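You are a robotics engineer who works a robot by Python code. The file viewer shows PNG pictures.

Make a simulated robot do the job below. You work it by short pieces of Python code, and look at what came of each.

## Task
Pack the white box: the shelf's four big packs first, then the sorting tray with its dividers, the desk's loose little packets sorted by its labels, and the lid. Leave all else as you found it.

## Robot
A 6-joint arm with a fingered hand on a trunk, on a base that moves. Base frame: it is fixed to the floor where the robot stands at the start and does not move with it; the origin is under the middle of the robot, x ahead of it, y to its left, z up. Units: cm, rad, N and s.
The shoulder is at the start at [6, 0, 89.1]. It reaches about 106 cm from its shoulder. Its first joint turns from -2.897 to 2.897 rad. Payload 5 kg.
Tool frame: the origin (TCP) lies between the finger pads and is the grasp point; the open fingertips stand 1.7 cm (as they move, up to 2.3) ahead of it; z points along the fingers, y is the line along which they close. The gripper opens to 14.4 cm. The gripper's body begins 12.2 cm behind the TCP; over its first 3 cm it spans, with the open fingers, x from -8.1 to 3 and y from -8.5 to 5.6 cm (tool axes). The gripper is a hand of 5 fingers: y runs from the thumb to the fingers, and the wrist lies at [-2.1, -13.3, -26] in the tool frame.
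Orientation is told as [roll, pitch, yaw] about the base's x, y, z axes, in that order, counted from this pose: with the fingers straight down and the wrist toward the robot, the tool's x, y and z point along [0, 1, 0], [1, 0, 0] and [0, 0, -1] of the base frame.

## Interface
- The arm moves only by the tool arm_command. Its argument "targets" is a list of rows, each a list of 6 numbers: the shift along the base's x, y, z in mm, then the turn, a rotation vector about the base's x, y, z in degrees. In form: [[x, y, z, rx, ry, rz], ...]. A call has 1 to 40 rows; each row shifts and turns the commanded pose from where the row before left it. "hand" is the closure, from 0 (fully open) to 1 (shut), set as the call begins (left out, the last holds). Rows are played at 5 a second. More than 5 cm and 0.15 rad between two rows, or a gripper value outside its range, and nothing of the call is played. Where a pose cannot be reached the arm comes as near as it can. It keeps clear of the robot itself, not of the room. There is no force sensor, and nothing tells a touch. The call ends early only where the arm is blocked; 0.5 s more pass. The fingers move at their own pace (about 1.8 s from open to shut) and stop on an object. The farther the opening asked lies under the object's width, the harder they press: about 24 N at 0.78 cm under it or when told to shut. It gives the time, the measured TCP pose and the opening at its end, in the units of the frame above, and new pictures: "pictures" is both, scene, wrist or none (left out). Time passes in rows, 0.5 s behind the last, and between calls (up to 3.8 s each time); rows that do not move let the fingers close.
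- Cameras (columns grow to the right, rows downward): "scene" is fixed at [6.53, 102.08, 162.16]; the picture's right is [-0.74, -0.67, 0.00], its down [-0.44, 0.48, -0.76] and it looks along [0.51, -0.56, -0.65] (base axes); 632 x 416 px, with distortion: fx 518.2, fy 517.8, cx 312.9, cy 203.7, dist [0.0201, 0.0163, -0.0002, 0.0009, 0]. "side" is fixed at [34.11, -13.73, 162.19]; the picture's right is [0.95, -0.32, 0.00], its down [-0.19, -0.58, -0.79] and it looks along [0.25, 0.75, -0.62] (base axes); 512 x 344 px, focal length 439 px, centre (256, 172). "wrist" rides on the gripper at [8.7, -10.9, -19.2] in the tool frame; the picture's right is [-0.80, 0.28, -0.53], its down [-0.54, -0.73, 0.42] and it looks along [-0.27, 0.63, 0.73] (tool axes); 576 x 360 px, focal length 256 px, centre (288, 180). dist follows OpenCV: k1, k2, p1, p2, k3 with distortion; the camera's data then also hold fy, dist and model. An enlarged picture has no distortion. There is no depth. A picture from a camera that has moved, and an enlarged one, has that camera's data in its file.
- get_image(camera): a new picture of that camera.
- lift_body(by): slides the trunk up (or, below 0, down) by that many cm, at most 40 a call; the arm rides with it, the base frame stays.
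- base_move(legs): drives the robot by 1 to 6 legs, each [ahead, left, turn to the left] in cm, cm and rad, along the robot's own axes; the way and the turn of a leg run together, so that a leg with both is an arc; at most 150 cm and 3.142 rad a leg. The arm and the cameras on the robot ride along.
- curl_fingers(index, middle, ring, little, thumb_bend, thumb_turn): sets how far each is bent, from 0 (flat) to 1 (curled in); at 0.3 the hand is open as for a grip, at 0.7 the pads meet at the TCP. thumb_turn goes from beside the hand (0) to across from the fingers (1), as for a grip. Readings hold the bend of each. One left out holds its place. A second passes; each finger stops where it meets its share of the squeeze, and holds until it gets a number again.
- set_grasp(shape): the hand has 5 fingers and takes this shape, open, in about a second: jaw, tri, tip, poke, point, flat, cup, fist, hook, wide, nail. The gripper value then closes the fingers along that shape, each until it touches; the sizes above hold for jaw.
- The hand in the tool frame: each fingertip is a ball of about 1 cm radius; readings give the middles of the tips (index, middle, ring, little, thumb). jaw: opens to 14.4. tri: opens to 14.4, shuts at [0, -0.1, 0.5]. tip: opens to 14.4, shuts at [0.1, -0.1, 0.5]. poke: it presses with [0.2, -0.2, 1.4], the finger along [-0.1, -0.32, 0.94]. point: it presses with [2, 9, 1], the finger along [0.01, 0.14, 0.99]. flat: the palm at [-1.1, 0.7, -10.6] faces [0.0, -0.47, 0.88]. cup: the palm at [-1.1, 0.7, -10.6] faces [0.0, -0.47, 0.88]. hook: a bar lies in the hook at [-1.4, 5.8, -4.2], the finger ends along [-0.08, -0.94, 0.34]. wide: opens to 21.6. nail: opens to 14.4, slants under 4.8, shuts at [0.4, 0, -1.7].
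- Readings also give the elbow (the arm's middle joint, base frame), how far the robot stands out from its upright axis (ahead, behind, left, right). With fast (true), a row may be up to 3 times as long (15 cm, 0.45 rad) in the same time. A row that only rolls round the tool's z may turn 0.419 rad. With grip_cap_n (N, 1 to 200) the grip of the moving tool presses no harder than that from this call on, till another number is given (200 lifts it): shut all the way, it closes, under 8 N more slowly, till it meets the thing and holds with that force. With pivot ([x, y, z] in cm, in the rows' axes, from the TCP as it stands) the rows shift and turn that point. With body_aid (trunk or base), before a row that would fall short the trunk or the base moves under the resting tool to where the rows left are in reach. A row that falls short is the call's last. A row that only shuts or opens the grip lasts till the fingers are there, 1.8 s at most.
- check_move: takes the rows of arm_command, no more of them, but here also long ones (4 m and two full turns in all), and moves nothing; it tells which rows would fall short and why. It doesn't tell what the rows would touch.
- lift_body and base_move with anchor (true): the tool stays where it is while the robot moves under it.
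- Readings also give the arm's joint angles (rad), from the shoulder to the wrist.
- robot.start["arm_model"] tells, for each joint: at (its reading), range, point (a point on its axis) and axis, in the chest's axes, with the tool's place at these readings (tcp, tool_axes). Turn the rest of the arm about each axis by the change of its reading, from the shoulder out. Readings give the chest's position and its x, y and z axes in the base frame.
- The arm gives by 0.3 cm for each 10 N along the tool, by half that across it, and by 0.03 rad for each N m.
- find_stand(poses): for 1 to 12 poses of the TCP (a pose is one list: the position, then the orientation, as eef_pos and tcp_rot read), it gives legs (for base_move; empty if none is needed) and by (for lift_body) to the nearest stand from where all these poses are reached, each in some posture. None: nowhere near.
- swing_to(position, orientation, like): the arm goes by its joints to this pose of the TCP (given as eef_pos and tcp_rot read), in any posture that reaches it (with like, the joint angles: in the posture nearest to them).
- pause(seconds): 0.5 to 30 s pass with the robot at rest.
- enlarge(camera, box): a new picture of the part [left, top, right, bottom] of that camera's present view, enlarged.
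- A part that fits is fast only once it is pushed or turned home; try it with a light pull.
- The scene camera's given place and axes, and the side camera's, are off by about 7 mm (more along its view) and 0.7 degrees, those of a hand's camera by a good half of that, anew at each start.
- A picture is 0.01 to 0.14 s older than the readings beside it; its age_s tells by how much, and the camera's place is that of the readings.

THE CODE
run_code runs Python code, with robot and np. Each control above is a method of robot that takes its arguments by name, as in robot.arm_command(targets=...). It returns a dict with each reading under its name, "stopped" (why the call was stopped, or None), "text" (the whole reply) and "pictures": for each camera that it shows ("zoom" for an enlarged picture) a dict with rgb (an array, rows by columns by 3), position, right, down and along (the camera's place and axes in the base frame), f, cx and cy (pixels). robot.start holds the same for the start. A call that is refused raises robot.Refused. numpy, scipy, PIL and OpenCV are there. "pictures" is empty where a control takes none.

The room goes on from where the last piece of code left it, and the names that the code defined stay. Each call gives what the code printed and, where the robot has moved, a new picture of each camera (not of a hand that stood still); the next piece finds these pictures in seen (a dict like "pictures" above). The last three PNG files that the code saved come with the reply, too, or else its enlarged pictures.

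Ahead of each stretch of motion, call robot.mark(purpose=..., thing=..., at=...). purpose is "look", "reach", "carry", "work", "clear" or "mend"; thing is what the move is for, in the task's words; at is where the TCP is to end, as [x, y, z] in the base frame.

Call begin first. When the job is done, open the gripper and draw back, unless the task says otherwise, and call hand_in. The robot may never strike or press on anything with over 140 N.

Request:
begin()

```text
The code runs in /workdir/runs/start0.
clock: 0.0
eef_pos: [12.29, 43.96, 91.13]
tcp_rot: [-0.001, -0.001, 0.0]
opening: 14.36
shape: jaw
bend: [0.3, 0.3, 0.3, 0.3, 0.3, 0.97]
fingertips: [[0.89, 8.07, 0.54], [-1.55, 8.27, 0.61], [-3.87, 8.29, 0.05], [-6.11, 8.05, -2.66], [0.06, -8.37, 0.31]]
joint angles: [-1.735, -0.065, 0.0, 1.911, -1.176, 1.742, 1.332]
elbow: [5.61, 1.83, 124.85]
trunk travel left (down, up): [-30.0, 29.0]
robot x, y, heading: [0.2, -0.35, 0.002]
stands out: [31.9, 31.9, 54.4, 31.9]
chest position: [-0.12, 0.04, 89.12]
chest axes: [[1.0, 0.0, 0.0004], [0.0, 1.0, -0.0014], [-0.0004, 0.0014, 1.0]]
at 0 s; pictures: scene, wrist, side
```

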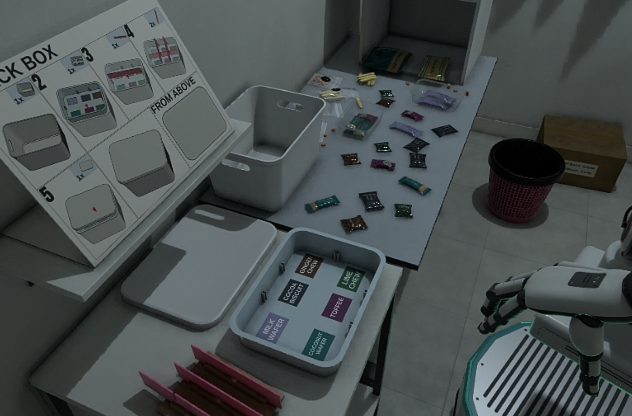

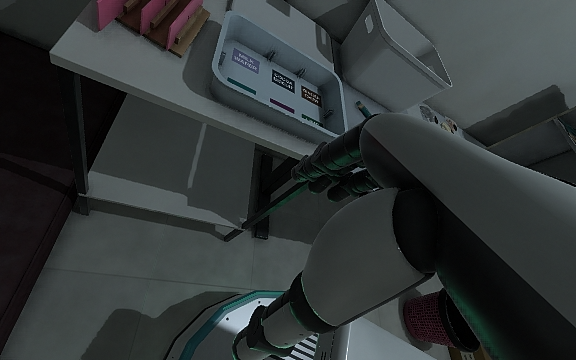

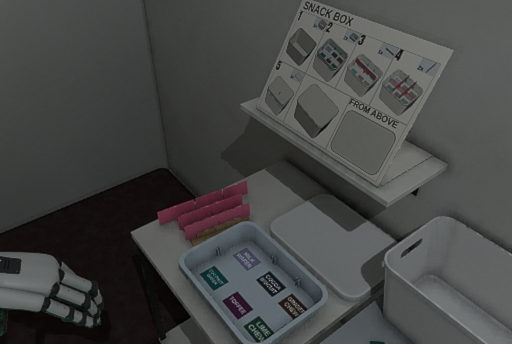

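```python
import numpy as np, cv2, os
from PIL import Image
print(robot.start.keys())
for k,v in robot.start.items():
    if k not in('pictures','text'): print(k,v)
def save(p,name,g=0.6):
    a=p['rgb'] if isinstance(p,dict) else p
    a=(255*(a/255.)**g).astype(np.uint8)
    Image.fromarray(a).save(name)
Z={}
def zoom(cam,box,name,g=0.65):
    r=robot.enlarge(camera=cam,box=box)
    p=r['pictures']['zoom']; Z[name]=p
    save(p,name+'.png',g); return p
p=zoom('side',[250,0,460,190],'sheet')
print({k:v for k,v in p.items() if k!='rgb'},p['rgb'].shape)
zoom('scene',[0,0,240,270],'sheet2')
zoom('scene',[290,0,510,140],'shelf')
```

```text
dict_keys(['stopped', 'text', 'clock', 'eef_pos', 'tcp_rot', 'opening', 'shape', 'bend', 'fingertips', 'joint angles', 'elbow', 'trunk travel left (down, up)', 'robot x, y, heading', 'stands out', 'chest position', 'chest axes', 'pictures', 'arm_model'])
stopped None
clock 0.0
eef_pos [12.29, 43.96, 91.13]
tcp_rot [-0.001, -0.001, 0.0]
opening 14.36
shape jaw
bend [0.3, 0.3, 0.3, 0.3, 0.3, 0.97]
fingertips [[0.89, 8.07, 0.54], [-1.55, 8.27, 0.61], [-3.87, 8.29, 0.05], [-6.11, 8.05, -2.66], [0.06, -8.37, 0.31]]
joint angles [-1.735, -0.065, 0.0, 1.911, -1.176, 1.742, 1.332]
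elbow [5.61, 1.83, 124.85]
trunk travel left (down, up) [-30.0, 29.0]
robot x, y, heading [0.2, -0.35, 0.002]
stands out [31.9, 31.9, 54.4, 31.9]
chest position [-0.12, 0.04, 89.12]
chest axes [[1.0, 0.0, 0.0004], [0.0, 1.0, -0.0014], [-0.0004, 0.0014, 1.0]]
arm_model {'at': [-1.73538, -0.06388, 0.0, 1.91044, -1.17653, 1.74114, 1.33169], 'range': [[-2.86234, 2.86234], [-1.46608, 2.05949], [0.0, 0.0], [0.03491, 2.56563], [-2.86234, 2.86234], [-2.86234, 2.86234], [-3.00197, 3.00197]], 'point': [[6.03, -0.1, -17.14], [6.04, -0.13, 0.02], [6.15, -0.81, 10.61], [5.78, 1.45, 35.57], [3.54, 14.97, 35.78], [-0.86, 41.46, 28.22], [3.34, 41.47, 22.63]], 'axis': [[-0.0004, 0.0014, -1.0], [-0.9865, -0.1638, 0.0002], [0.0, 0.0, 0.0], [-0.9865, -0.1638, 0.0002], [-0.1578, 0.9496, -0.271], [-0.3716, 0.2067, -0.9051], [0.6011, 0.0013, -0.7991]], 'slides': [False, False, False, False, False, False, False], 'tcp': [12.45, 43.63, 2.2], 'tool_axes': [[0.0001, 1.0, 0.0018], [1.0, -0.0001, -0.0008], [-0.0008, 0.0018, -1.0]]}
{'position': array([ 34.11, -13.73, 162.19]), 'right': array([ 0.9485, -0.3169,  0.    ]), 'down': array([-0.1949, -0.5834, -0.7885]), 'along': array([ 0.2499,  0.7478, -0.6151]), 'f': 795.4, 'cx': 76.8, 'cy': 311.4, 'age_s': 0.112} (344, 512, 3)
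at 0 s; pictures: sheet.png, sheet2.png, shelf.png
```

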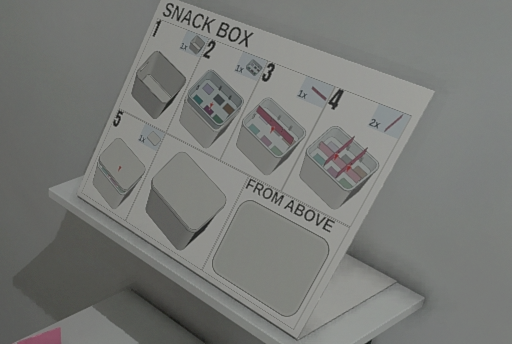

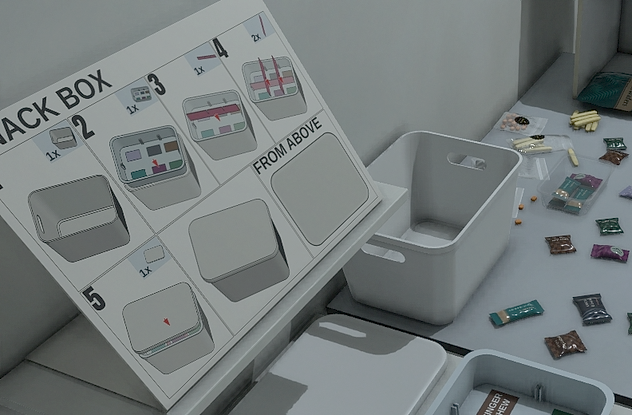

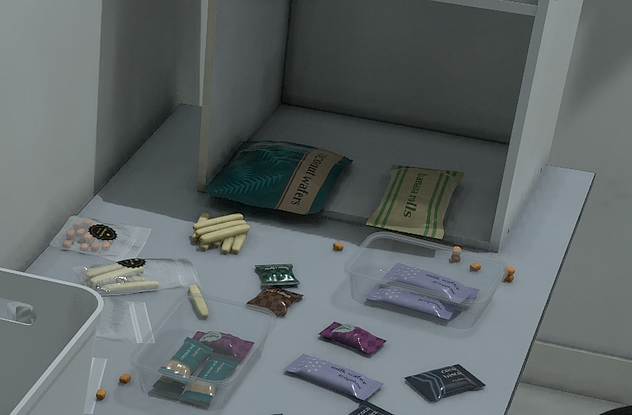

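```python
zoom('scene',[40,20,200,140],'s1')
zoom('side',[325,45,435,120],'s2')
zoom('side',[150,170,270,250],'s3')
```

```text
at 0 s; pictures: s1.png, s2.png, s3.png
```

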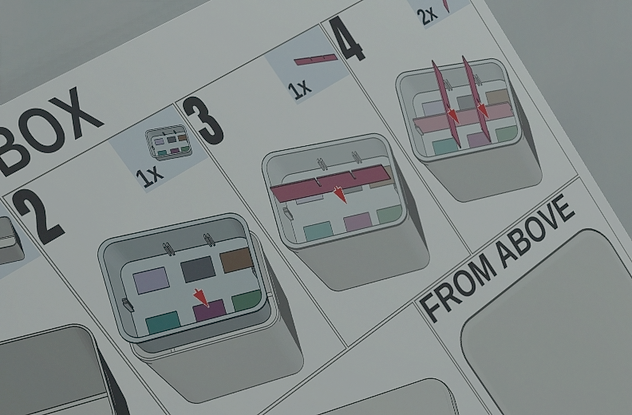

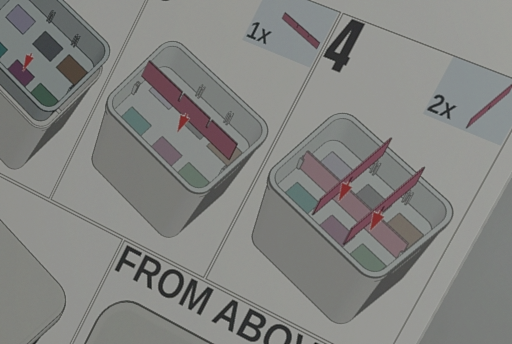

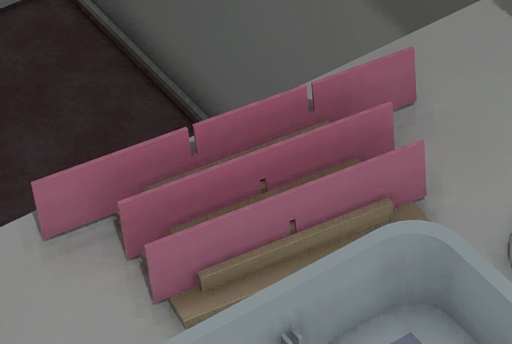

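```python
zoom('scene',[215,220,415,380],'s4')
zoom('scene',[290,130,450,240],'s5')
zoom('scene',[320,65,480,170],'s6')
```

```text
at 0 s; pictures: s4.png, s5.png, s6.png
```

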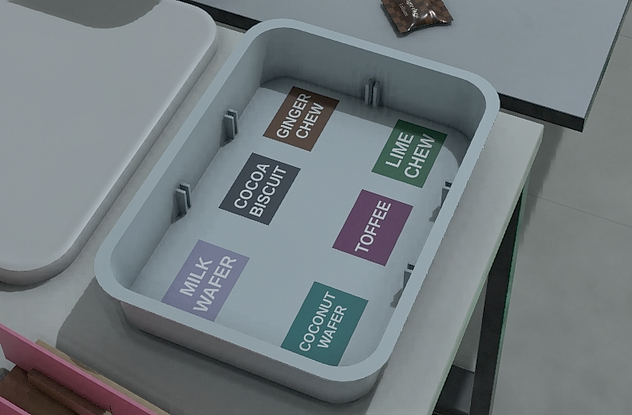

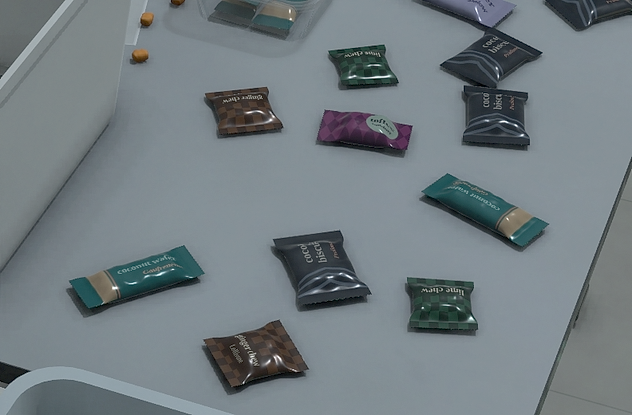

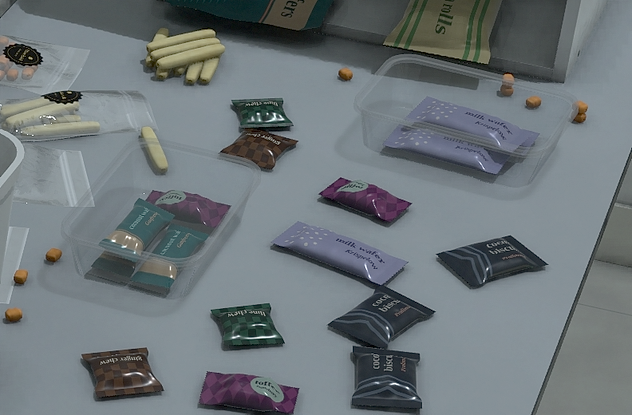

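```python
from scipy.spatial.transform import Rotation as Rot
S=robot.start['pictures']
for k,p in S.items(): print(k,{a:b for a,b in p.items() if a!='rgb'})
def ray(p,u,v):
    fx=p['f']; fy=p.get('fy',fx)
    if 'dist' in p and p['dist'] is not None:
        K=np.array([[fx,0,p['cx']],[0,fy,p['cy']],[0,0,1.]])
        x,y=cv2.undistortPoints(np.array([[[u,v]]],float),K,np.array(p['dist'],float))[0,0]
    else: x,y=(u-p['cx'])/fx,(v-p['cy'])/fy
    d=np.array(p['along'])+x*np.array(p['right'])+y*np.array(p['down'])
    return np.array(p['position'],float),d/np.linalg.norm(d)
def onz(p,u,v,z):
    o,d=ray(p,u,v); return o+d*(z-o[2])/d[2]
def tri(*obs):
    A=np.zeros((3,3));b=np.zeros(3);R=[]
    for p,u,v in obs:
        o,d=ray(p,u,v);M=np.eye(3)-np.outer(d,d);A+=M;b+=M@o;R.append((o,M))
    x=np.linalg.solve(A,b); return x,[round(float(np.linalg.norm(M@(x-o))),2) for o,M in R]
def proj(p,X):
    X=np.atleast_2d(np.array(X,float))-np.array(p['position'])
    z=X@np.array(p['along']);x=X@np.array(p['right'])/z;y=X@np.array(p['down'])/z
    if 'dist' in p and p['dist'] is not None:
        k1,k2,p1,p2,k3=p['dist'];r2=x*x+y*y;c=1+k1*r2+k2*r2**2+k3*r2**3
        x,y=x*c+2*p1*x*y+p2*(r2+2*x*x),y*c+p1*(r2+2*y*y)+2*p2*x*y
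    return np.c_[p['cx']+p['f']*x,p['cy']+p.get('fy',p['f'])*y]
np.set_printoptions(precision=2,suppress=True,linewidth=160)
zoom('side',[170,210,340,344],'s7')
zoom('scene',[130,330,300,416],'s8')
zoom('side',[340,200,512,344],'s9')
```

```text
scene {'position': array([  6.53, 102.08, 162.16]), 'right': array([-0.7402, -0.6724,  0.    ]), 'down': array([-0.4395,  0.4838, -0.7568]), 'along': array([ 0.5089, -0.5602, -0.6536]), 'f': 518.2, 'cx': 312.9, 'cy': 203.7, 'fy': 517.8, 'dist': array([ 0.0201,  0.0163, -0.0002,  0.0009,  0.    ]), 'model': 'radial', 'age_s': 0.119}
wrist {'position': array([  1.47,  52.58, 110.36]), 'right': array([ 0.2823, -0.7963,  0.535 ]), 'down': array([-0.7261, -0.5418, -0.4233]), 'along': array([ 0.627 , -0.2691, -0.7311]), 'f': 256.3, 'cx': 288.0, 'cy': 180.0, 'age_s': 0.127}
side {'position': array([ 34.11, -13.73, 162.19]), 'right': array([ 0.9485, -0.3169,  0.    ]), 'down': array([-0.1949, -0.5834, -0.7885]), 'along': array([ 0.2499,  0.7478, -0.6151]), 'f': 439.3, 'cx': 256.0, 'cy': 172.0, 'age_s': 0.112}
at 0 s; pictures: s7.png, s8.png, s9.png
```

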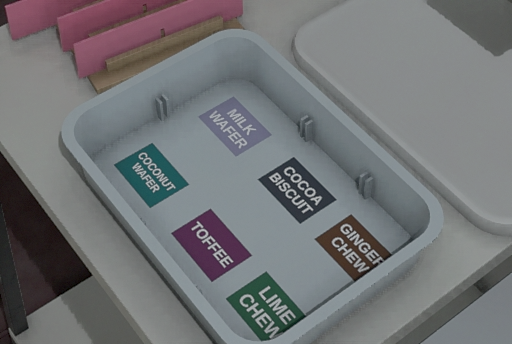

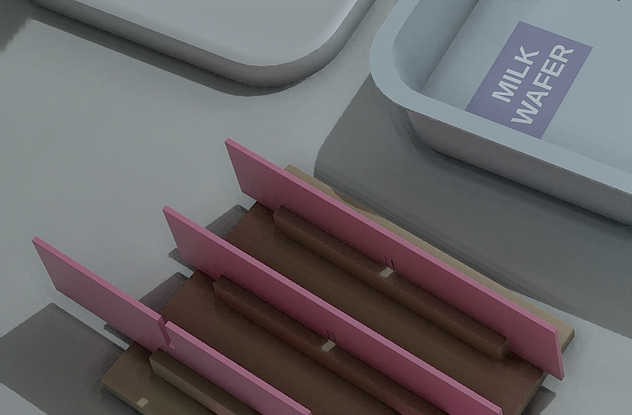

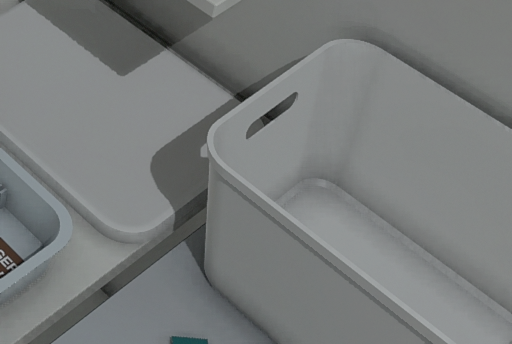

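```python
pairs={
'toffee1':(('s4',361,190),('s7',211,281)),
'toffee2':(('s4',413,207),('s7',250,255)), 
'toffee_a':(('s4',361,190),('s7',250,255)),
'toffee_b':(('s4',413,207),('s7',211,281)),
'toffee_c':(('s4',387,265),('s7',172,234)),
'toffee_d':(('s4',332,248),('s7',211,209)),
'cocoa_a':(('s4',251,152),('s7',336,198)),
'cocoa_b':(('s4',300,168),('s7',299,223)),
'cocoa_c':(('s4',269,225),('s7',259,179)),
'cocoa_d':(('s4',218,208),('s7',296,156)),
'milk_a':(('s4',198,239),('s7',271,133)),
'milk_b':(('s4',250,257),('s7',236,156)),
'coco_a':(('s4',314,280),('s7',188,183)),
'coco_b':(('s4',368,300),('s7',150,207)),
'd1_far_top':(('s8',227,140),('s3',424,143)),
'd1_near_top':(('s8',558,331),('s3',146,246)),
'd1_near_bot':(('s8',562,378),('s3',156,302)),
'd2_far_top':(('s8',165,208),('s3',392,103)),
'd3_far_top':(('s8',35,239),('s3',414,49)),
'd3_notch':(('s8',165,319),('s3',310,85)),
}
for k,(a,b) in pairs.items():
    print(k,*tri((Z[a[0]],a[1],a[2]),(Z[b[0]],b[1],b[2])))
```

```text
toffee1 [50.69 44.7  72.63] [1.95, 1.95]
toffee2 [50.48 43.78 73.54] [2.34, 2.34]
toffee_a [52.78 45.01 72.96] [0.15, 0.15]
toffee_b [48.5  43.49 72.98] [0.26, 0.26]
toffee_c [46.43 49.43 72.94] [0.31, 0.31]
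toffee_d [50.78 51.08 72.83] [0.24, 0.24]
cocoa_a [62.54 48.32 73.1 ] [0.17, 0.17]
cocoa_b [58.19 46.77 73.08] [0.18, 0.18]
cocoa_c [56.18 52.88 72.93] [0.29, 0.29]
cocoa_d [60.59 54.43 72.87] [0.29, 0.29]
milk_a [59.24 57.9  73.11] [0.16, 0.16]
milk_b [54.96 56.28 73.  ] [0.21, 0.21]
coco_a [49.54 54.53 73.13] [0.16, 0.16]
coco_b [45.29 53.02 73.01] [0.24, 0.24]
d1_far_top [61.85 75.46 77.97] [0.08, 0.08]
d1_near_top [42.17 71.6  78.11] [0.23, 0.23]
d1_near_bot [42.32 71.41 73.22] [0.19, 0.19]
d2_far_top [60.97 79.95 78.04] [0.11, 0.11]
d3_far_top [64.25 85.2  77.95] [0.07, 0.07]
d3_notch [56.11 83.52 78.09] [0.12, 0.12]
at 0 s; pictures: none, as the robot has not moved
```

```python
def ortho(p,x0,x1,y0,y1,z,s=8,name=None,grid=5,g=0.65):
    # image: up = +x, left = +y
    xs=np.arange(x1,x0,-1/s); ys=np.arange(y1,y0,-1/s)
    X,Y=np.meshgrid(xs,ys,indexing='ij')
    P=np.stack([X.ravel(),Y.ravel(),np.full(X.size,z)],1)
    uv=proj(p,P).reshape(X.shape+(2,)).astype(np.float32)
    front=((P-np.array(p['position']))@np.array(p['along'])>0).reshape(X.shape)
    im=cv2.remap(np.ascontiguousarray(p['rgb']),uv[...,0],uv[...,1],cv2.INTER_CUBIC)
    im[~front]=0
    im=(255*(im/255.)**g).astype(np.uint8)
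    if grid:
        ov=im.copy()
        for x in np.arange(np.ceil(x0/grid)*grid,x1,grid):
            r=int(round((x1-x)*s)); cv2.line(ov,(0,r),(im.shape[1],r),(255,255,0),1)
        for y in np.arange(np.ceil(y0/grid)*grid,y1,grid):
            c=int(round((y1-y)*s)); cv2.line(ov,(c,0),(c,im.shape[0]),(255,255,0),1)
        im=cv2.addWeighted(im,0.78,ov,0.22,0)
        for x in np.arange(np.ceil(x0/grid)*grid,x1,grid):
            r=int(round((x1-x)*s)); cv2.putText(im,'%g'%x,(1,r-1),0,0.35,(255,255,0),1)
        for y in np.arange(np.ceil(y0/grid)*grid,y1,grid):
            c=int(round((y1-y)*s)); cv2.putText(im,'%g'%y,(c+1,10),0,0.35,(255,255,0),1)
    if name: Image.fromarray(im).save(name+'.png')
    return im
ortho(S['scene'],20,115,-110,100,72.5,s=6,name='o1',grid=10);
zoom('scene',[200,70,340,220],'box1')
zoom('scene',[340,0,510,100],'shelf2')
```

```text
at 0 s; pictures: o1.png, box1.png, shelf2.png
```

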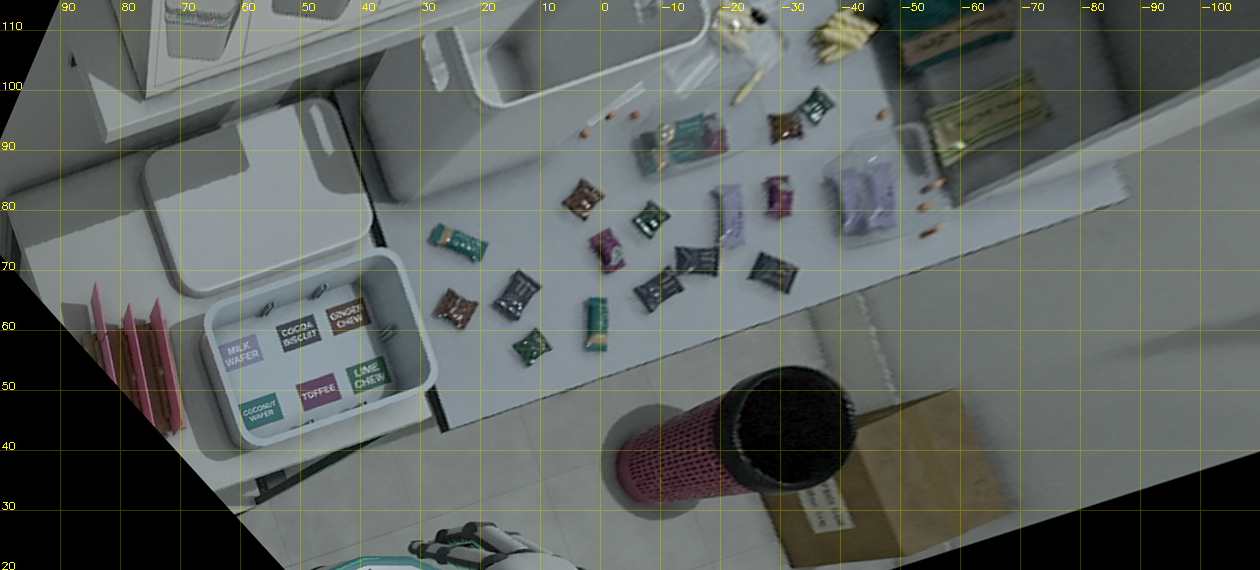

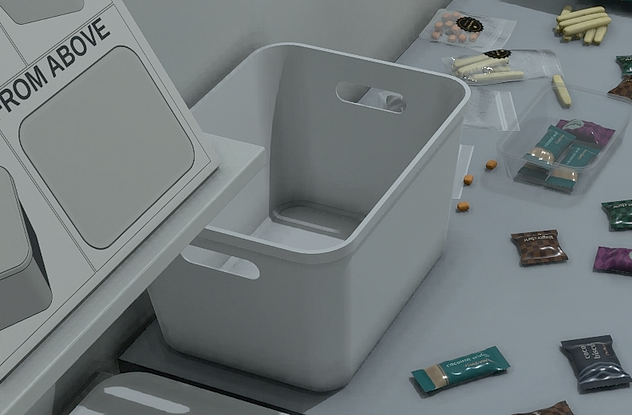

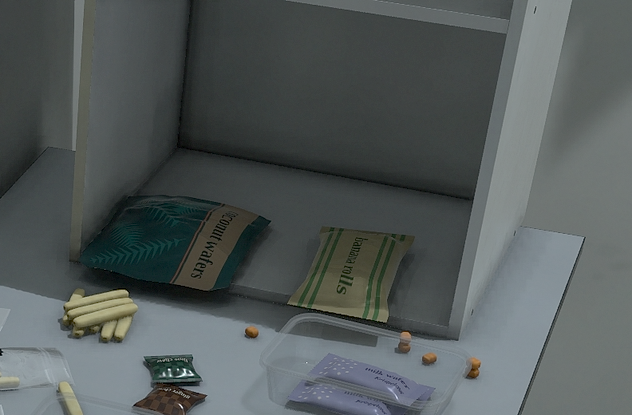

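```python
zoom('side',[370,205,460,295],'s10')
zoom('scene',[200,140,290,220],'s11')
zoom('side',[330,284,420,344],'s12')
```

```text
at 0 s; pictures: s10.png, s11.png, s12.png
```

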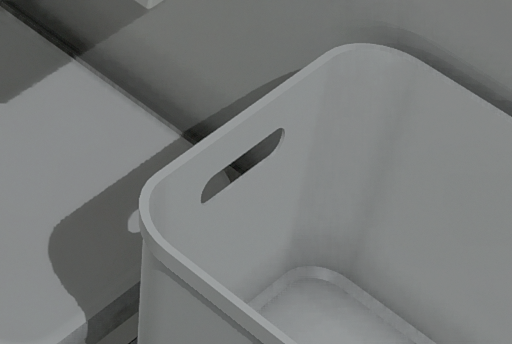

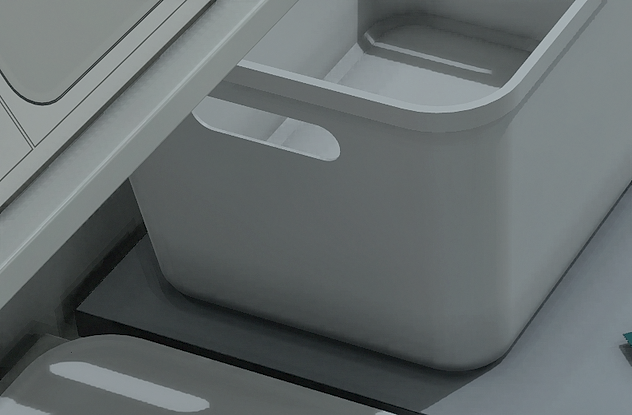

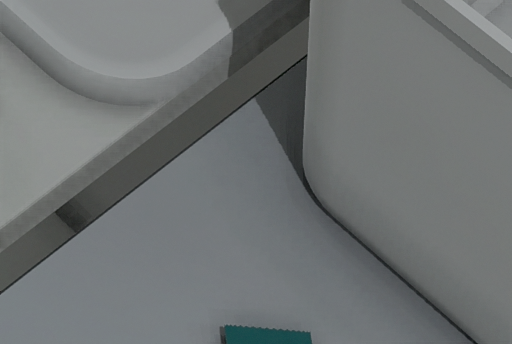

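```python
print(tri((Z['s12'],225,326),(Z['s5'],68,281)),tri((Z['s12'],225,326),(Z['s5'],88,308)))
print(tri((Z['s12'],310,333),(Z['s5'],68,281)))
print(tri((Z['s10'],202,200),(Z['s11'],340,150)),tri((Z['s10'],284,131),(Z['s11'],193,110)))
for z in (88,90,92):
    a=ortho(S['scene'],65,115,-15,45,z,s=7); b=ortho(S['side'],65,115,-15,45,z,s=7)
    Image.fromarray(np.hstack([a,b,(a//2+b//2)])).save(f'o{z}.png')
```

```text
(array([75.19, 28.86, 74.47]), [0.88, 0.88]) (array([74.49, 28.88, 73.39]), [0.24, 0.24])
(array([77.51, 27.64, 73.28]), [0.23, 0.23])
(array([85.39, 38.17, 86.8 ]), [0.19, 0.19]) (array([92.73, 40.95, 87.16]), [0.35, 0.35])
at 0 s; pictures: o88.png, o90.png, o92.png
```

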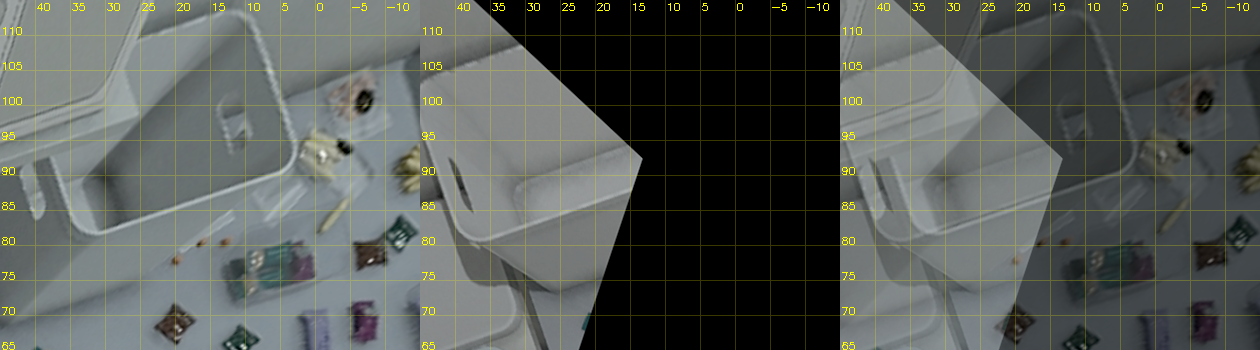

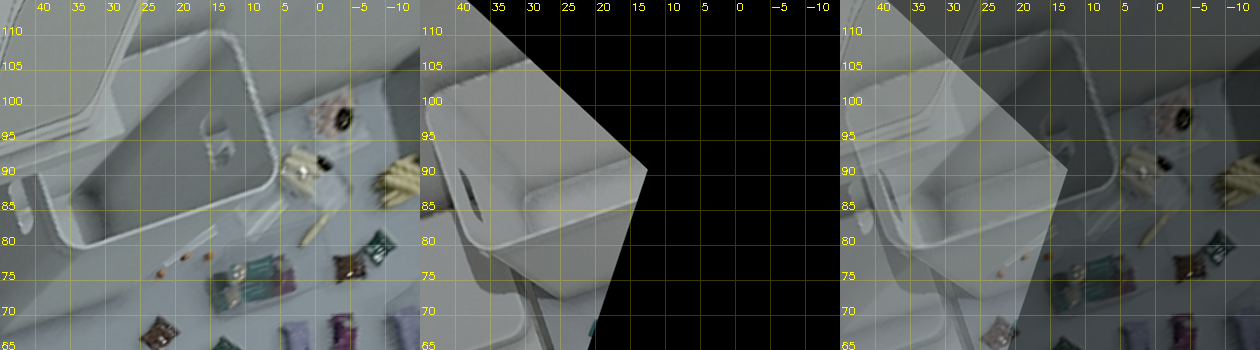

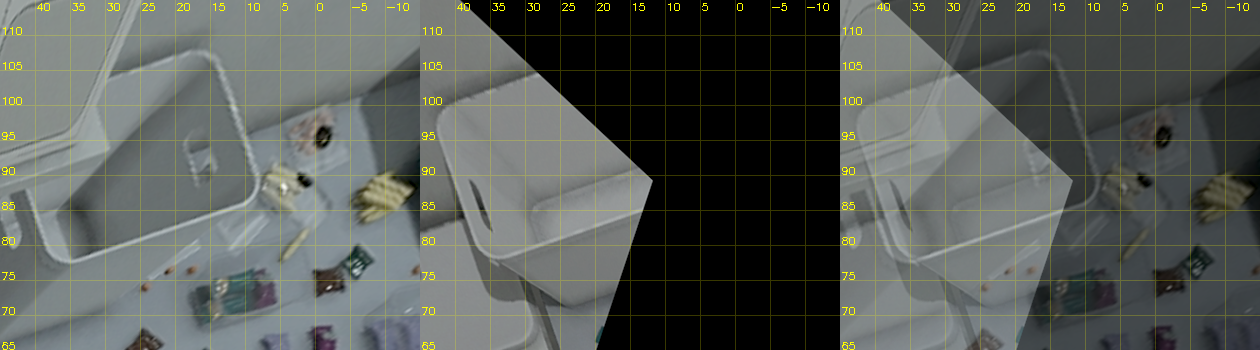

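```python
ZD=72.7
e1=onz(S['scene'],417,266,ZD); e2=onz(S['scene'],497,58,ZD); print(e1,e2,np.degrees(np.arctan2(*(e1-e2)[[0,1]])))
TH=np.radians(19.0)
RD=Rot.from_euler('z',TH).as_matrix()
def D(X): return np.array(X,float)@RD      # base->desk
def B(A): return np.array(A,float)@RD.T    # desk->base
print('desk edge',D(e1),D(e2))
sh=Z['shelf2']
for n,uv in dict(nearfront_out=(458,339),nearfront_in=(448,336),farfront=(72,260),nearback=(523,226)).items(): print(n,D(onz(sh,*uv,ZD)))
for n,uv in dict(farback_in=(179,147),nearback_in=(472,200),farfront_in=(80,254),near_front_in=(450,327)).items(): print(n,D(onz(sh,*uv,ZD+1.5)))
def onplane(p,u,v,ax,val):
    o,d=ray(p,u,v);o=D(o);d=D(d);return o+d*(val-o[ax])/d[ax]
bf=D(onz(sh,458,339,ZD))[1]
for uv in [(508,20),(508,32),(400,0),(385,8),(450,327),(450,337),(300,295),(300,303)]: print(uv,onplane(sh,*uv,1,bf))
print('bin',D(onz(S['scene'],507,207,0)),D(onz(S['scene'],505,223,0)),D(onz(S['scene'],527,160,30)))
print('carton',D(onz(S['scene'],612,192,0)),D(onz(S['scene'],560,185,0)))
x,e=tri((S['scene'],251,123),(S['side'],447,166));print('ledge back',D(x),e)
x,e=tri((S['scene'],251,123),(S['side'],386,204));print('ledge',D(x),e)
x,e=tri((S['scene'],234,131),(S['side'],378,187));print('sheet low',D(x),e)
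x,e=tri((S['scene'],156,0),(S['side'],453,50));print('sheet top',D(x),e)
x,e=tri((S['scene'],82,297),(S['side'],240,104));print('ledge left',D(x),e)
def orthoD(p,a0,a1,b0,b1,z,s=8,name=None,grid=5,g=0.65):
    q=dict(p)
    for k in('position','right','down','along'): q[k]=D(p[k])
    return ortho(q,a0,a1,b0,b1,z,s,name,grid,g)
orthoD(S['scene'],40,120,-115,75,ZD+0.6,s=7,name='o2',grid=10);
```

```text
[43.5  25.55 72.7 ] [ 81.54 -86.83  72.7 ] -18.702785279982212
desk edge [49.44 10.   72.7 ] [  48.83 -108.64   72.7 ]
nearfront_out [ 56.58 -81.41  72.7 ]
nearfront_in [ 57.58 -81.64  72.7 ]
farfront [ 96.23 -82.7   72.7 ]
nearback [  55.09 -109.06   72.7 ]
farback_in [  93.61 -110.97   74.2 ]
nearback_in [  60.89 -109.93   74.2 ]
farfront_in [ 94.98 -81.33  74.2 ]
near_front_in [ 57.46 -80.55  74.2 ]
(508, 20) [ 57.94 -81.41 102.73]
(508, 32) [ 57.74 -81.41 101.73]
(400, 0) [ 67.34 -81.41 103.15]
(385, 8) [ 68.52 -81.41 102.3 ]
(450, 327) [ 57.55 -81.41  73.77]
(450, 337) [ 57.36 -81.41  72.75]
(300, 295) [ 72.25 -81.41  74.17]
(300, 303) [ 72.14 -81.41  73.34]
bin [  28.18 -112.19    0.  ] [  27.51 -100.37    0.  ] [  26.6  -108.99   30.  ]
carton [ -16.77 -143.59    0.  ] [   6.49 -139.58    0.  ]
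ledge back [ 94.75   8.44 105.69] [6.36, 6.36]
ledge [ 88.92  12.28 102.68] [0.23, 0.23]
sheet low [ 90.95  16.44 102.97] [0.16, 0.16]
sheet top [104.91  16.27 128.63] [0.96, 0.96]
ledge left [ 89.21  63.28 102.63] [0.02, 0.02]
at 0 s; pictures: o2.png
```

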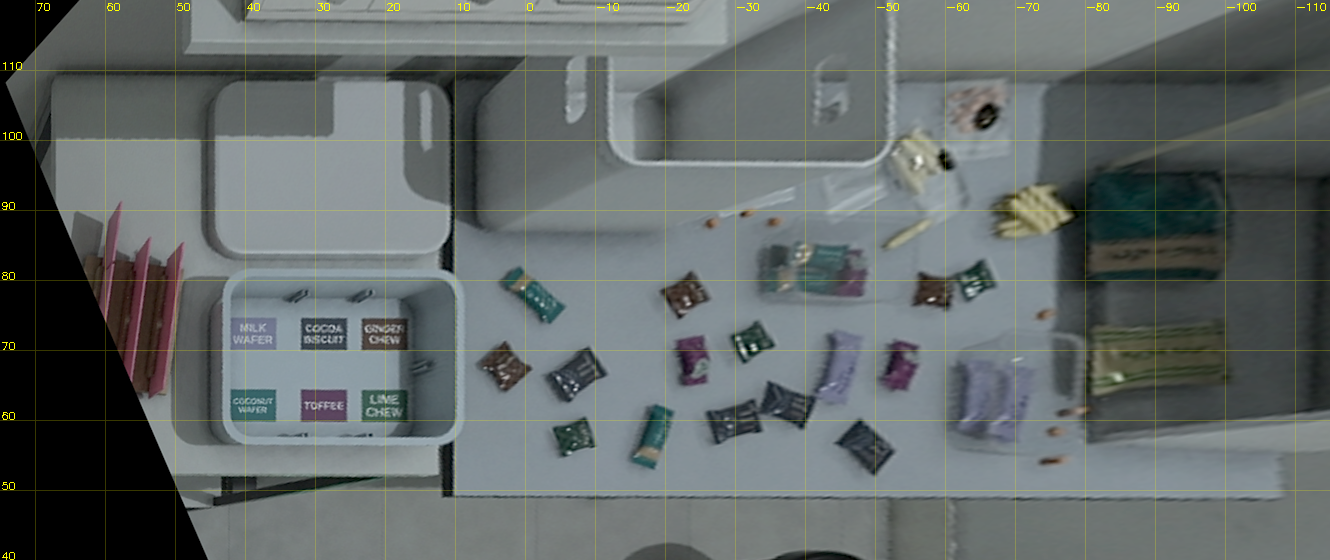

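```python
AM=robot.start['arm_model']
Q0=np.array(AM['at']);PT=np.array(AM['point']);AX=np.array(AM['axis']);RG=np.array(AM['range'])
T0=np.array(AM['tcp']);R0=np.array(AM['tool_axes']).T
def fk(q):
    R=np.eye(3);t=np.zeros(3);pts=[]
    for i in range(7):
        pts.append(R@PT[i]+t)
        if i==2: continue
        a=AX[i]/np.linalg.norm(AX[i]);Ri=Rot.from_rotvec(a*(q[i]-Q0[i])).as_matrix()
        t=t+R@(PT[i]-Ri@PT[i]);R=R@Ri
    return R@T0+t,R@R0,np.array(pts)
RB0=np.array([[0,1,0],[1,0,0],[0,0,-1.]]).T
def rpy2R(r): return Rot.from_euler('xyz',r).as_matrix()@RB0
def R2rpy(R): return Rot.from_matrix(R@RB0.T).as_euler('xyz')
from scipy.optimize import least_squares
IDX=[0,1,3,4,5,6]
def ik(p,R,q0,chest,Rc=np.eye(3)):
    p=Rc.T@(np.array(p)-chest);R=Rc.T@R
    def f(x):
        q=np.zeros(7);q[IDX]=x;a,b,_=fk(q)
        return np.r_[a-p,30*Rot.from_matrix(b@R.T).as_rotvec()]
    x0=np.clip(np.array(q0)[IDX],RG[IDX,0]+1e-3,RG[IDX,1]-1e-3)
    s=least_squares(f,x0,bounds=(RG[IDX,0],RG[IDX,1]),xtol=1e-6,ftol=1e-8)
    q=np.zeros(7);q[IDX]=s.x;return q,np.linalg.norm(s.fun)
zoom('scene',[450,200,632,416],'h1')
zoom('side',[0,240,130,344],'h2')
zoom('scene',[355,35,460,95],'pk')
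```

```text
at 0 s; pictures: h1.png, h2.png, pk.png
```

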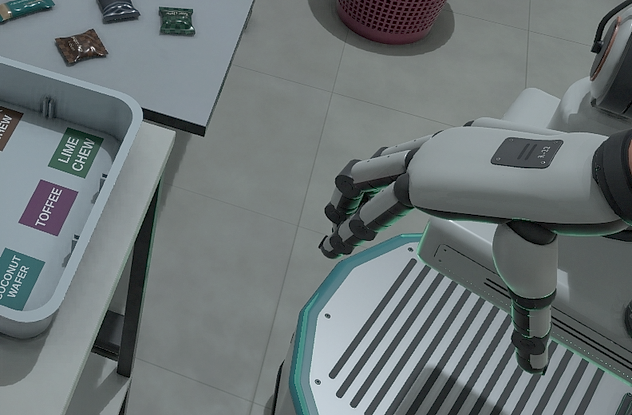

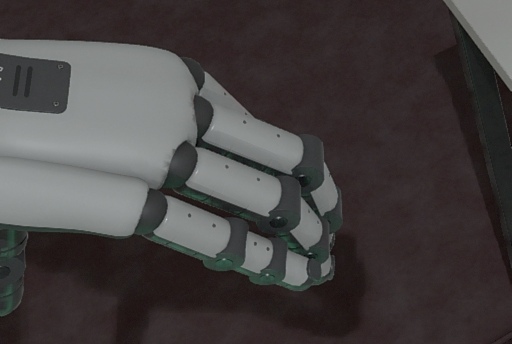

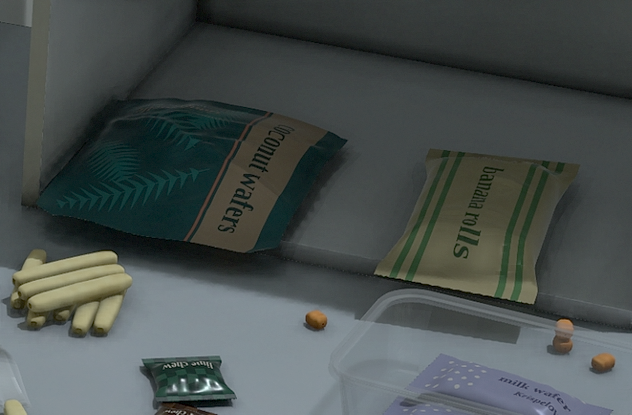

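```python
def Rz(d): return Rot.from_euler('z',d,degrees=True).as_matrix()
def Ry(d): return Rot.from_euler('y',d,degrees=True).as_matrix()
def Rx(d): return Rot.from_euler('x',d,degrees=True).as_matrix()
ST={}
def upd(r):
    for k in ('eef_pos','tcp_rot','opening','joint angles','chest position','chest axes','fingertips','bend','robot x, y, heading','elbow','clock','trunk travel left (down, up)'):
        if k in r: ST[k]=np.array(r[k])
    ST['p']=D(ST['eef_pos']);ST['R']=RD.T@rpy2R(ST['tcp_rot'])
    return r
upd(robot.start)
w=S['wrist'];Rt=rpy2R(ST['tcp_rot'])
CAMP=Rt.T@(w['position']-ST['eef_pos']);CAMR=Rt.T@np.c_[w['right'],w['down'],w['along']]
print(CAMP,CAMR.T)
def camat(p,R):  # desk-frame pose -> wrist cam dict in desk frame
    M=R@CAMR
    return dict(position=np.array(p)+R@CAMP,right=M[:,0],down=M[:,1],along=M[:,2],f=256.3,cx=288.,cy=180.)
def boxlines(a0,a1,b0,b1,z0,z1):
    L=[]
    for z in(z0,z1): L+=[((a0,b0,z),(a1,b0,z)),((a1,b0,z),(a1,b1,z)),((a1,b1,z),(a0,b1,z)),((a0,b1,z),(a0,b0,z))]
    for a in(a0,a1):
        for b in(b0,b1): L.append(((a,b,z0),(a,b,z1)))
    return L
def drawl(im,c,L,col=(255,255,0),th=1):
    for p,q in L:
        P=np.linspace(p,q,20);ok=(P-c['position'])@c['along']>2
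        uv=proj(c,P[ok])
        if len(uv)>1: cv2.polylines(im,[np.clip(uv*16,-1e6,1e6).astype(np.int32)],False,col,th,cv2.LINE_AA,4)
    return im
def preview(p,R,L):
    im=(255*(S['wrist']['rgb']/255.)**.6).astype(np.uint8).copy();return drawl(im,camat(p,R),L)
SH=boxlines(57.5,95,-81,-109,74.2,101.8)+boxlines(57.5,95,-81,-109,103.3,131)+boxlines(80,95,-80,-99,74.2,78)+boxlines(64,73,-80,-99,74.2,77)
c=[((70,-62,112),Rx(-40)@RB0),((72,-62,112),Rz(-30)@Rx(-30)@RB0),((76,-62,112),Rz(-60)@Ry(-15)@RB0),((76,-62,112),Rz(-75)@Ry(-25)@RB0)]
ims=[preview(p,R,SH) for p,R in c]
Image.fromarray(np.vstack([np.hstack(ims[:2]),np.hstack(ims[2:])])).save('pv.png')
chest=B((13,-35,104))
for p,R in c: print(R[:,2],ik(B(p),RD@R,[0.3,0,0,1.7,0,0,0]+0*Q0+[0,0,0,0,-1.17,1.7,1.3],chest))
```

```text
[  8.6  -10.8  -19.25] [[-0.8   0.28 -0.53]
 [-0.54 -0.73  0.42]
 [-0.27  0.63  0.73]]
[ 0.   -0.64 -0.77] (array([-0.08, -0.15,  0.  ,  1.97, -0.87,  0.67, -0.22]), np.float64(4.9457079437635885e-14))
[-0.25 -0.43 -0.87] (array([-0.15,  0.09,  0.  ,  1.66, -1.08,  1.17,  0.15]), np.float64(4.116575349930453e-12))
[ 0.13 -0.22 -0.97] (array([-0.14,  0.05,  0.  ,  1.75, -1.16,  1.02,  1.01]), np.float64(5.230115913701025e-13))
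[ 0.11 -0.41 -0.91] (array([-0.27,  0.15,  0.  ,  1.73, -1.55,  1.36,  1.32]), np.float64(1.6363349147848026e-14))
at 0 s; pictures: pv.png
```

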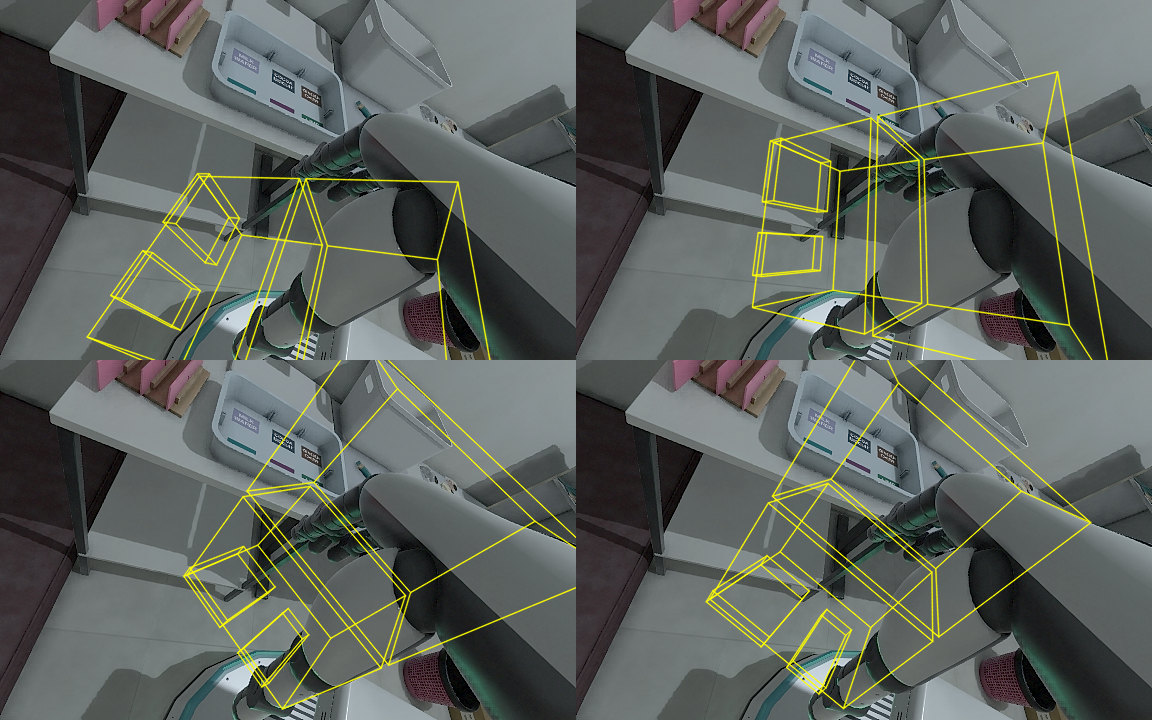

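```python
p=zoom('wrist',[456,80,576,200],'w0',g=0.5)
def toD(p):
    q=dict(p)
    for k in('position','right','down','along'): q[k]=D(p[k])
    return q
im=(255*(S['wrist']['rgb']/255.)**.5).astype(np.uint8).copy()
Image.fromarray(cv2.resize(drawl(im,toD(S['wrist']),SH),None,fx=2,fy=2)).save('pv.png')
```

```text
at 0 s; pictures: w0.png, pv.png
```

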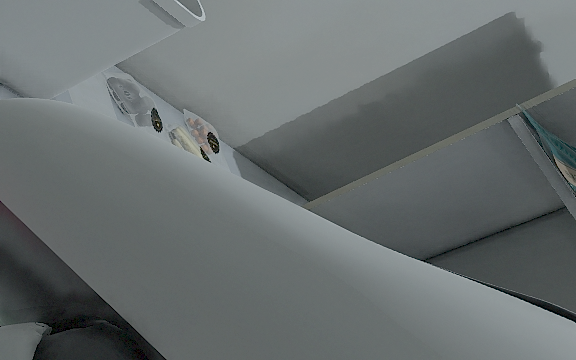

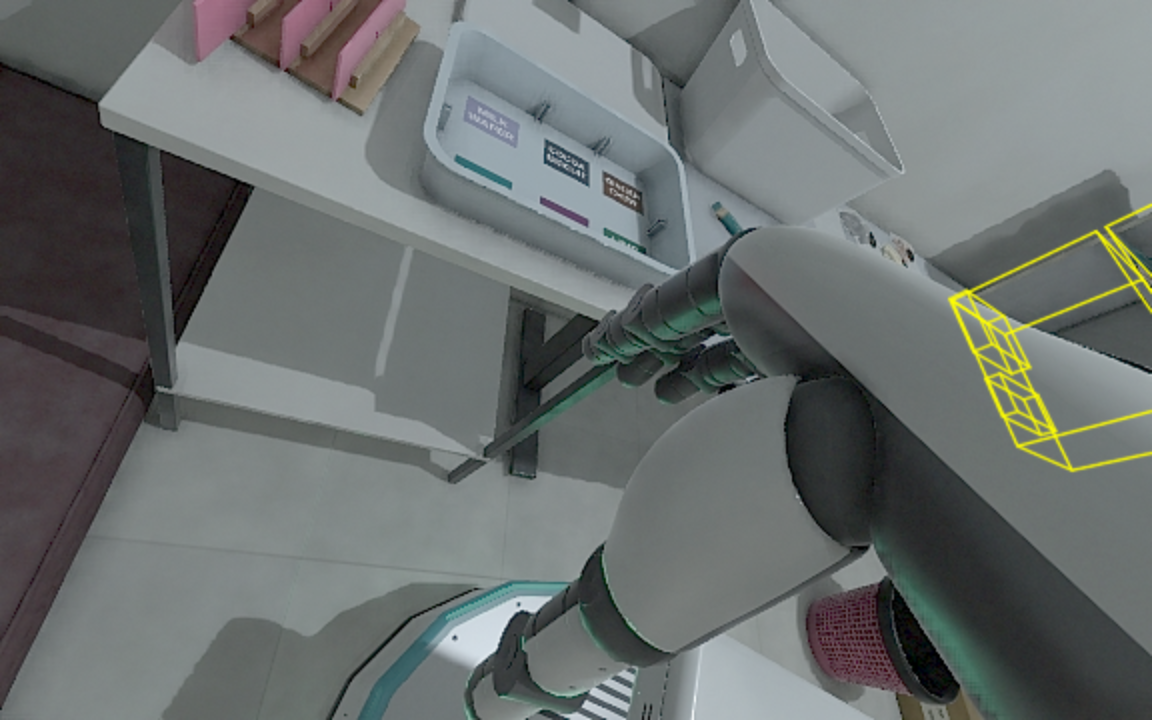

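```python
SZ={'wrist':(576,360),'scene':(632,416),'side':(512,344)}
H={}
def hires(cam,name,n=3,box=None,g=0.6,show=True):
    W,Hh=SZ[cam]
    l,t,r,b=box if box else (0,0,W,Hh)
    tw,th=W/n,Hh/n
    nx=int(np.ceil((r-l)/(tw-2)-1e-9));ny=int(np.ceil((b-t)/(th-2)-1e-9))
    xs=np.linspace(l,r-tw,nx) if nx>1 else [min(l,W-tw)]
    ys=np.linspace(t,b-th,ny) if ny>1 else [min(t,Hh-th)]
    tiles=[]
    for y in ys:
        for x in xs:
            x=int(round(x));yy=int(round(y))
            tiles.append(robot.enlarge(camera=cam,box=[x,yy,min(W,x+int(np.ceil(tw))),min(Hh,yy+int(np.ceil(th)))])['pictures']['zoom'])
    f=tiles[0]['f']
    x0=min(-q['cx']*f/q['f'] for q in tiles);x1=max((W-q['cx'])*f/q['f'] for q in tiles)
    y0=min(-q['cy']*f/q['f'] for q in tiles);y1=max((Hh-q['cy'])*f/q['f'] for q in tiles)
    OW,OH=int(x1-x0),int(y1-y0);out=np.zeros((OH,OW,3),np.float32);wt=np.zeros((OH,OW,1),np.float32)
    for q in tiles:
        s=f/q['f'];M=np.array([[s,0,-q['cx']*s-x0],[0,s,-q['cy']*s-y0]])
        m=np.minimum.outer(np.minimum(np.arange(Hh),np.arange(Hh)[::-1]),np.minimum(np.arange(W),np.arange(W)[::-1])).astype(np.float32)**2+0.01
        mm=cv2.warpAffine(m,M,(OW,OH))[...,None]
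        out+=cv2.warpAffine(q['rgb'].astype(np.float32),M,(OW,OH),flags=cv2.INTER_CUBIC,borderMode=cv2.BORDER_REPLICATE)*mm;wt+=mm
    p={k:np.array(tiles[0][k]) for k in('position','right','down','along')}
    p=toD(p);p.update(f=f,cx=-x0,cy=-y0,rgb=np.clip(out/np.maximum(wt,1e-6),0,255).astype(np.uint8),cam=cam,tp=ST['p'].copy(),tR=ST['R'].copy())
    H[name]=p
    if show: save(p,name+'.png',g)
    return p
p=hires('wrist','W0',n=3);print(p['f'],p['cx'],p['cy'],p['rgb'].shape)
hires('scene','SC0',n=4,show=False);hires('side','SD0',n=4,show=False)
c=[((62,-62,112),Rz(-90)@Ry(-10)@RB0),((62,-60,108),Rz(-90)@Ry(-30)@RB0),((66,-62,105),Rz(-90)@Ry(-25)@Rx(-30)@RB0),((66,-62,105),Rz(-90)@Ry(-25)@Rx(30)@RB0)]
ims=[preview(p,R,SH) for p,R in c]
Image.fromarray(np.vstack([np.hstack(ims[:2]),np.hstack(ims[2:])])).save('pv.png')
for p,R in c: print(R[:,2],camat(p,R)['position'],ik(B(p),RD@R,[0.3,0,0,1.7,-1.17,1.7,1.3],chest))
```

```text
769.0 864.0 540.0 (1080, 1728, 3)
[ 0.   -0.17 -0.98] [ 70.6  -48.02 129.08] (array([-0.16, -0.09,  0.  ,  1.86, -1.3 ,  1.56,  1.14]), np.float64(8.541110573576842e-14))
[ 0.   -0.5  -0.87] [ 70.6  -41.02 119.27] (array([-0.37, -0.02,  0.  ,  2.08, -1.72,  1.71,  1.51]), np.float64(3.1437513940088023e-14))
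[-0.5  -0.37 -0.78] [ 83.07 -46.98 111.65] (array([-0.28,  0.47,  0.  ,  1.52, -1.82,  2.18,  0.84]), np.float64(3.353659706141311e-11))
[ 0.5  -0.37 -0.78] [ 63.82 -43.35 119.44] (array([-0.22, -0.19,  0.  ,  2.38, -1.84,  1.06,  2.3 ]), np.float64(1.9374307016438023e-14))
at 0 s; pictures: W0.png, pv.png
```

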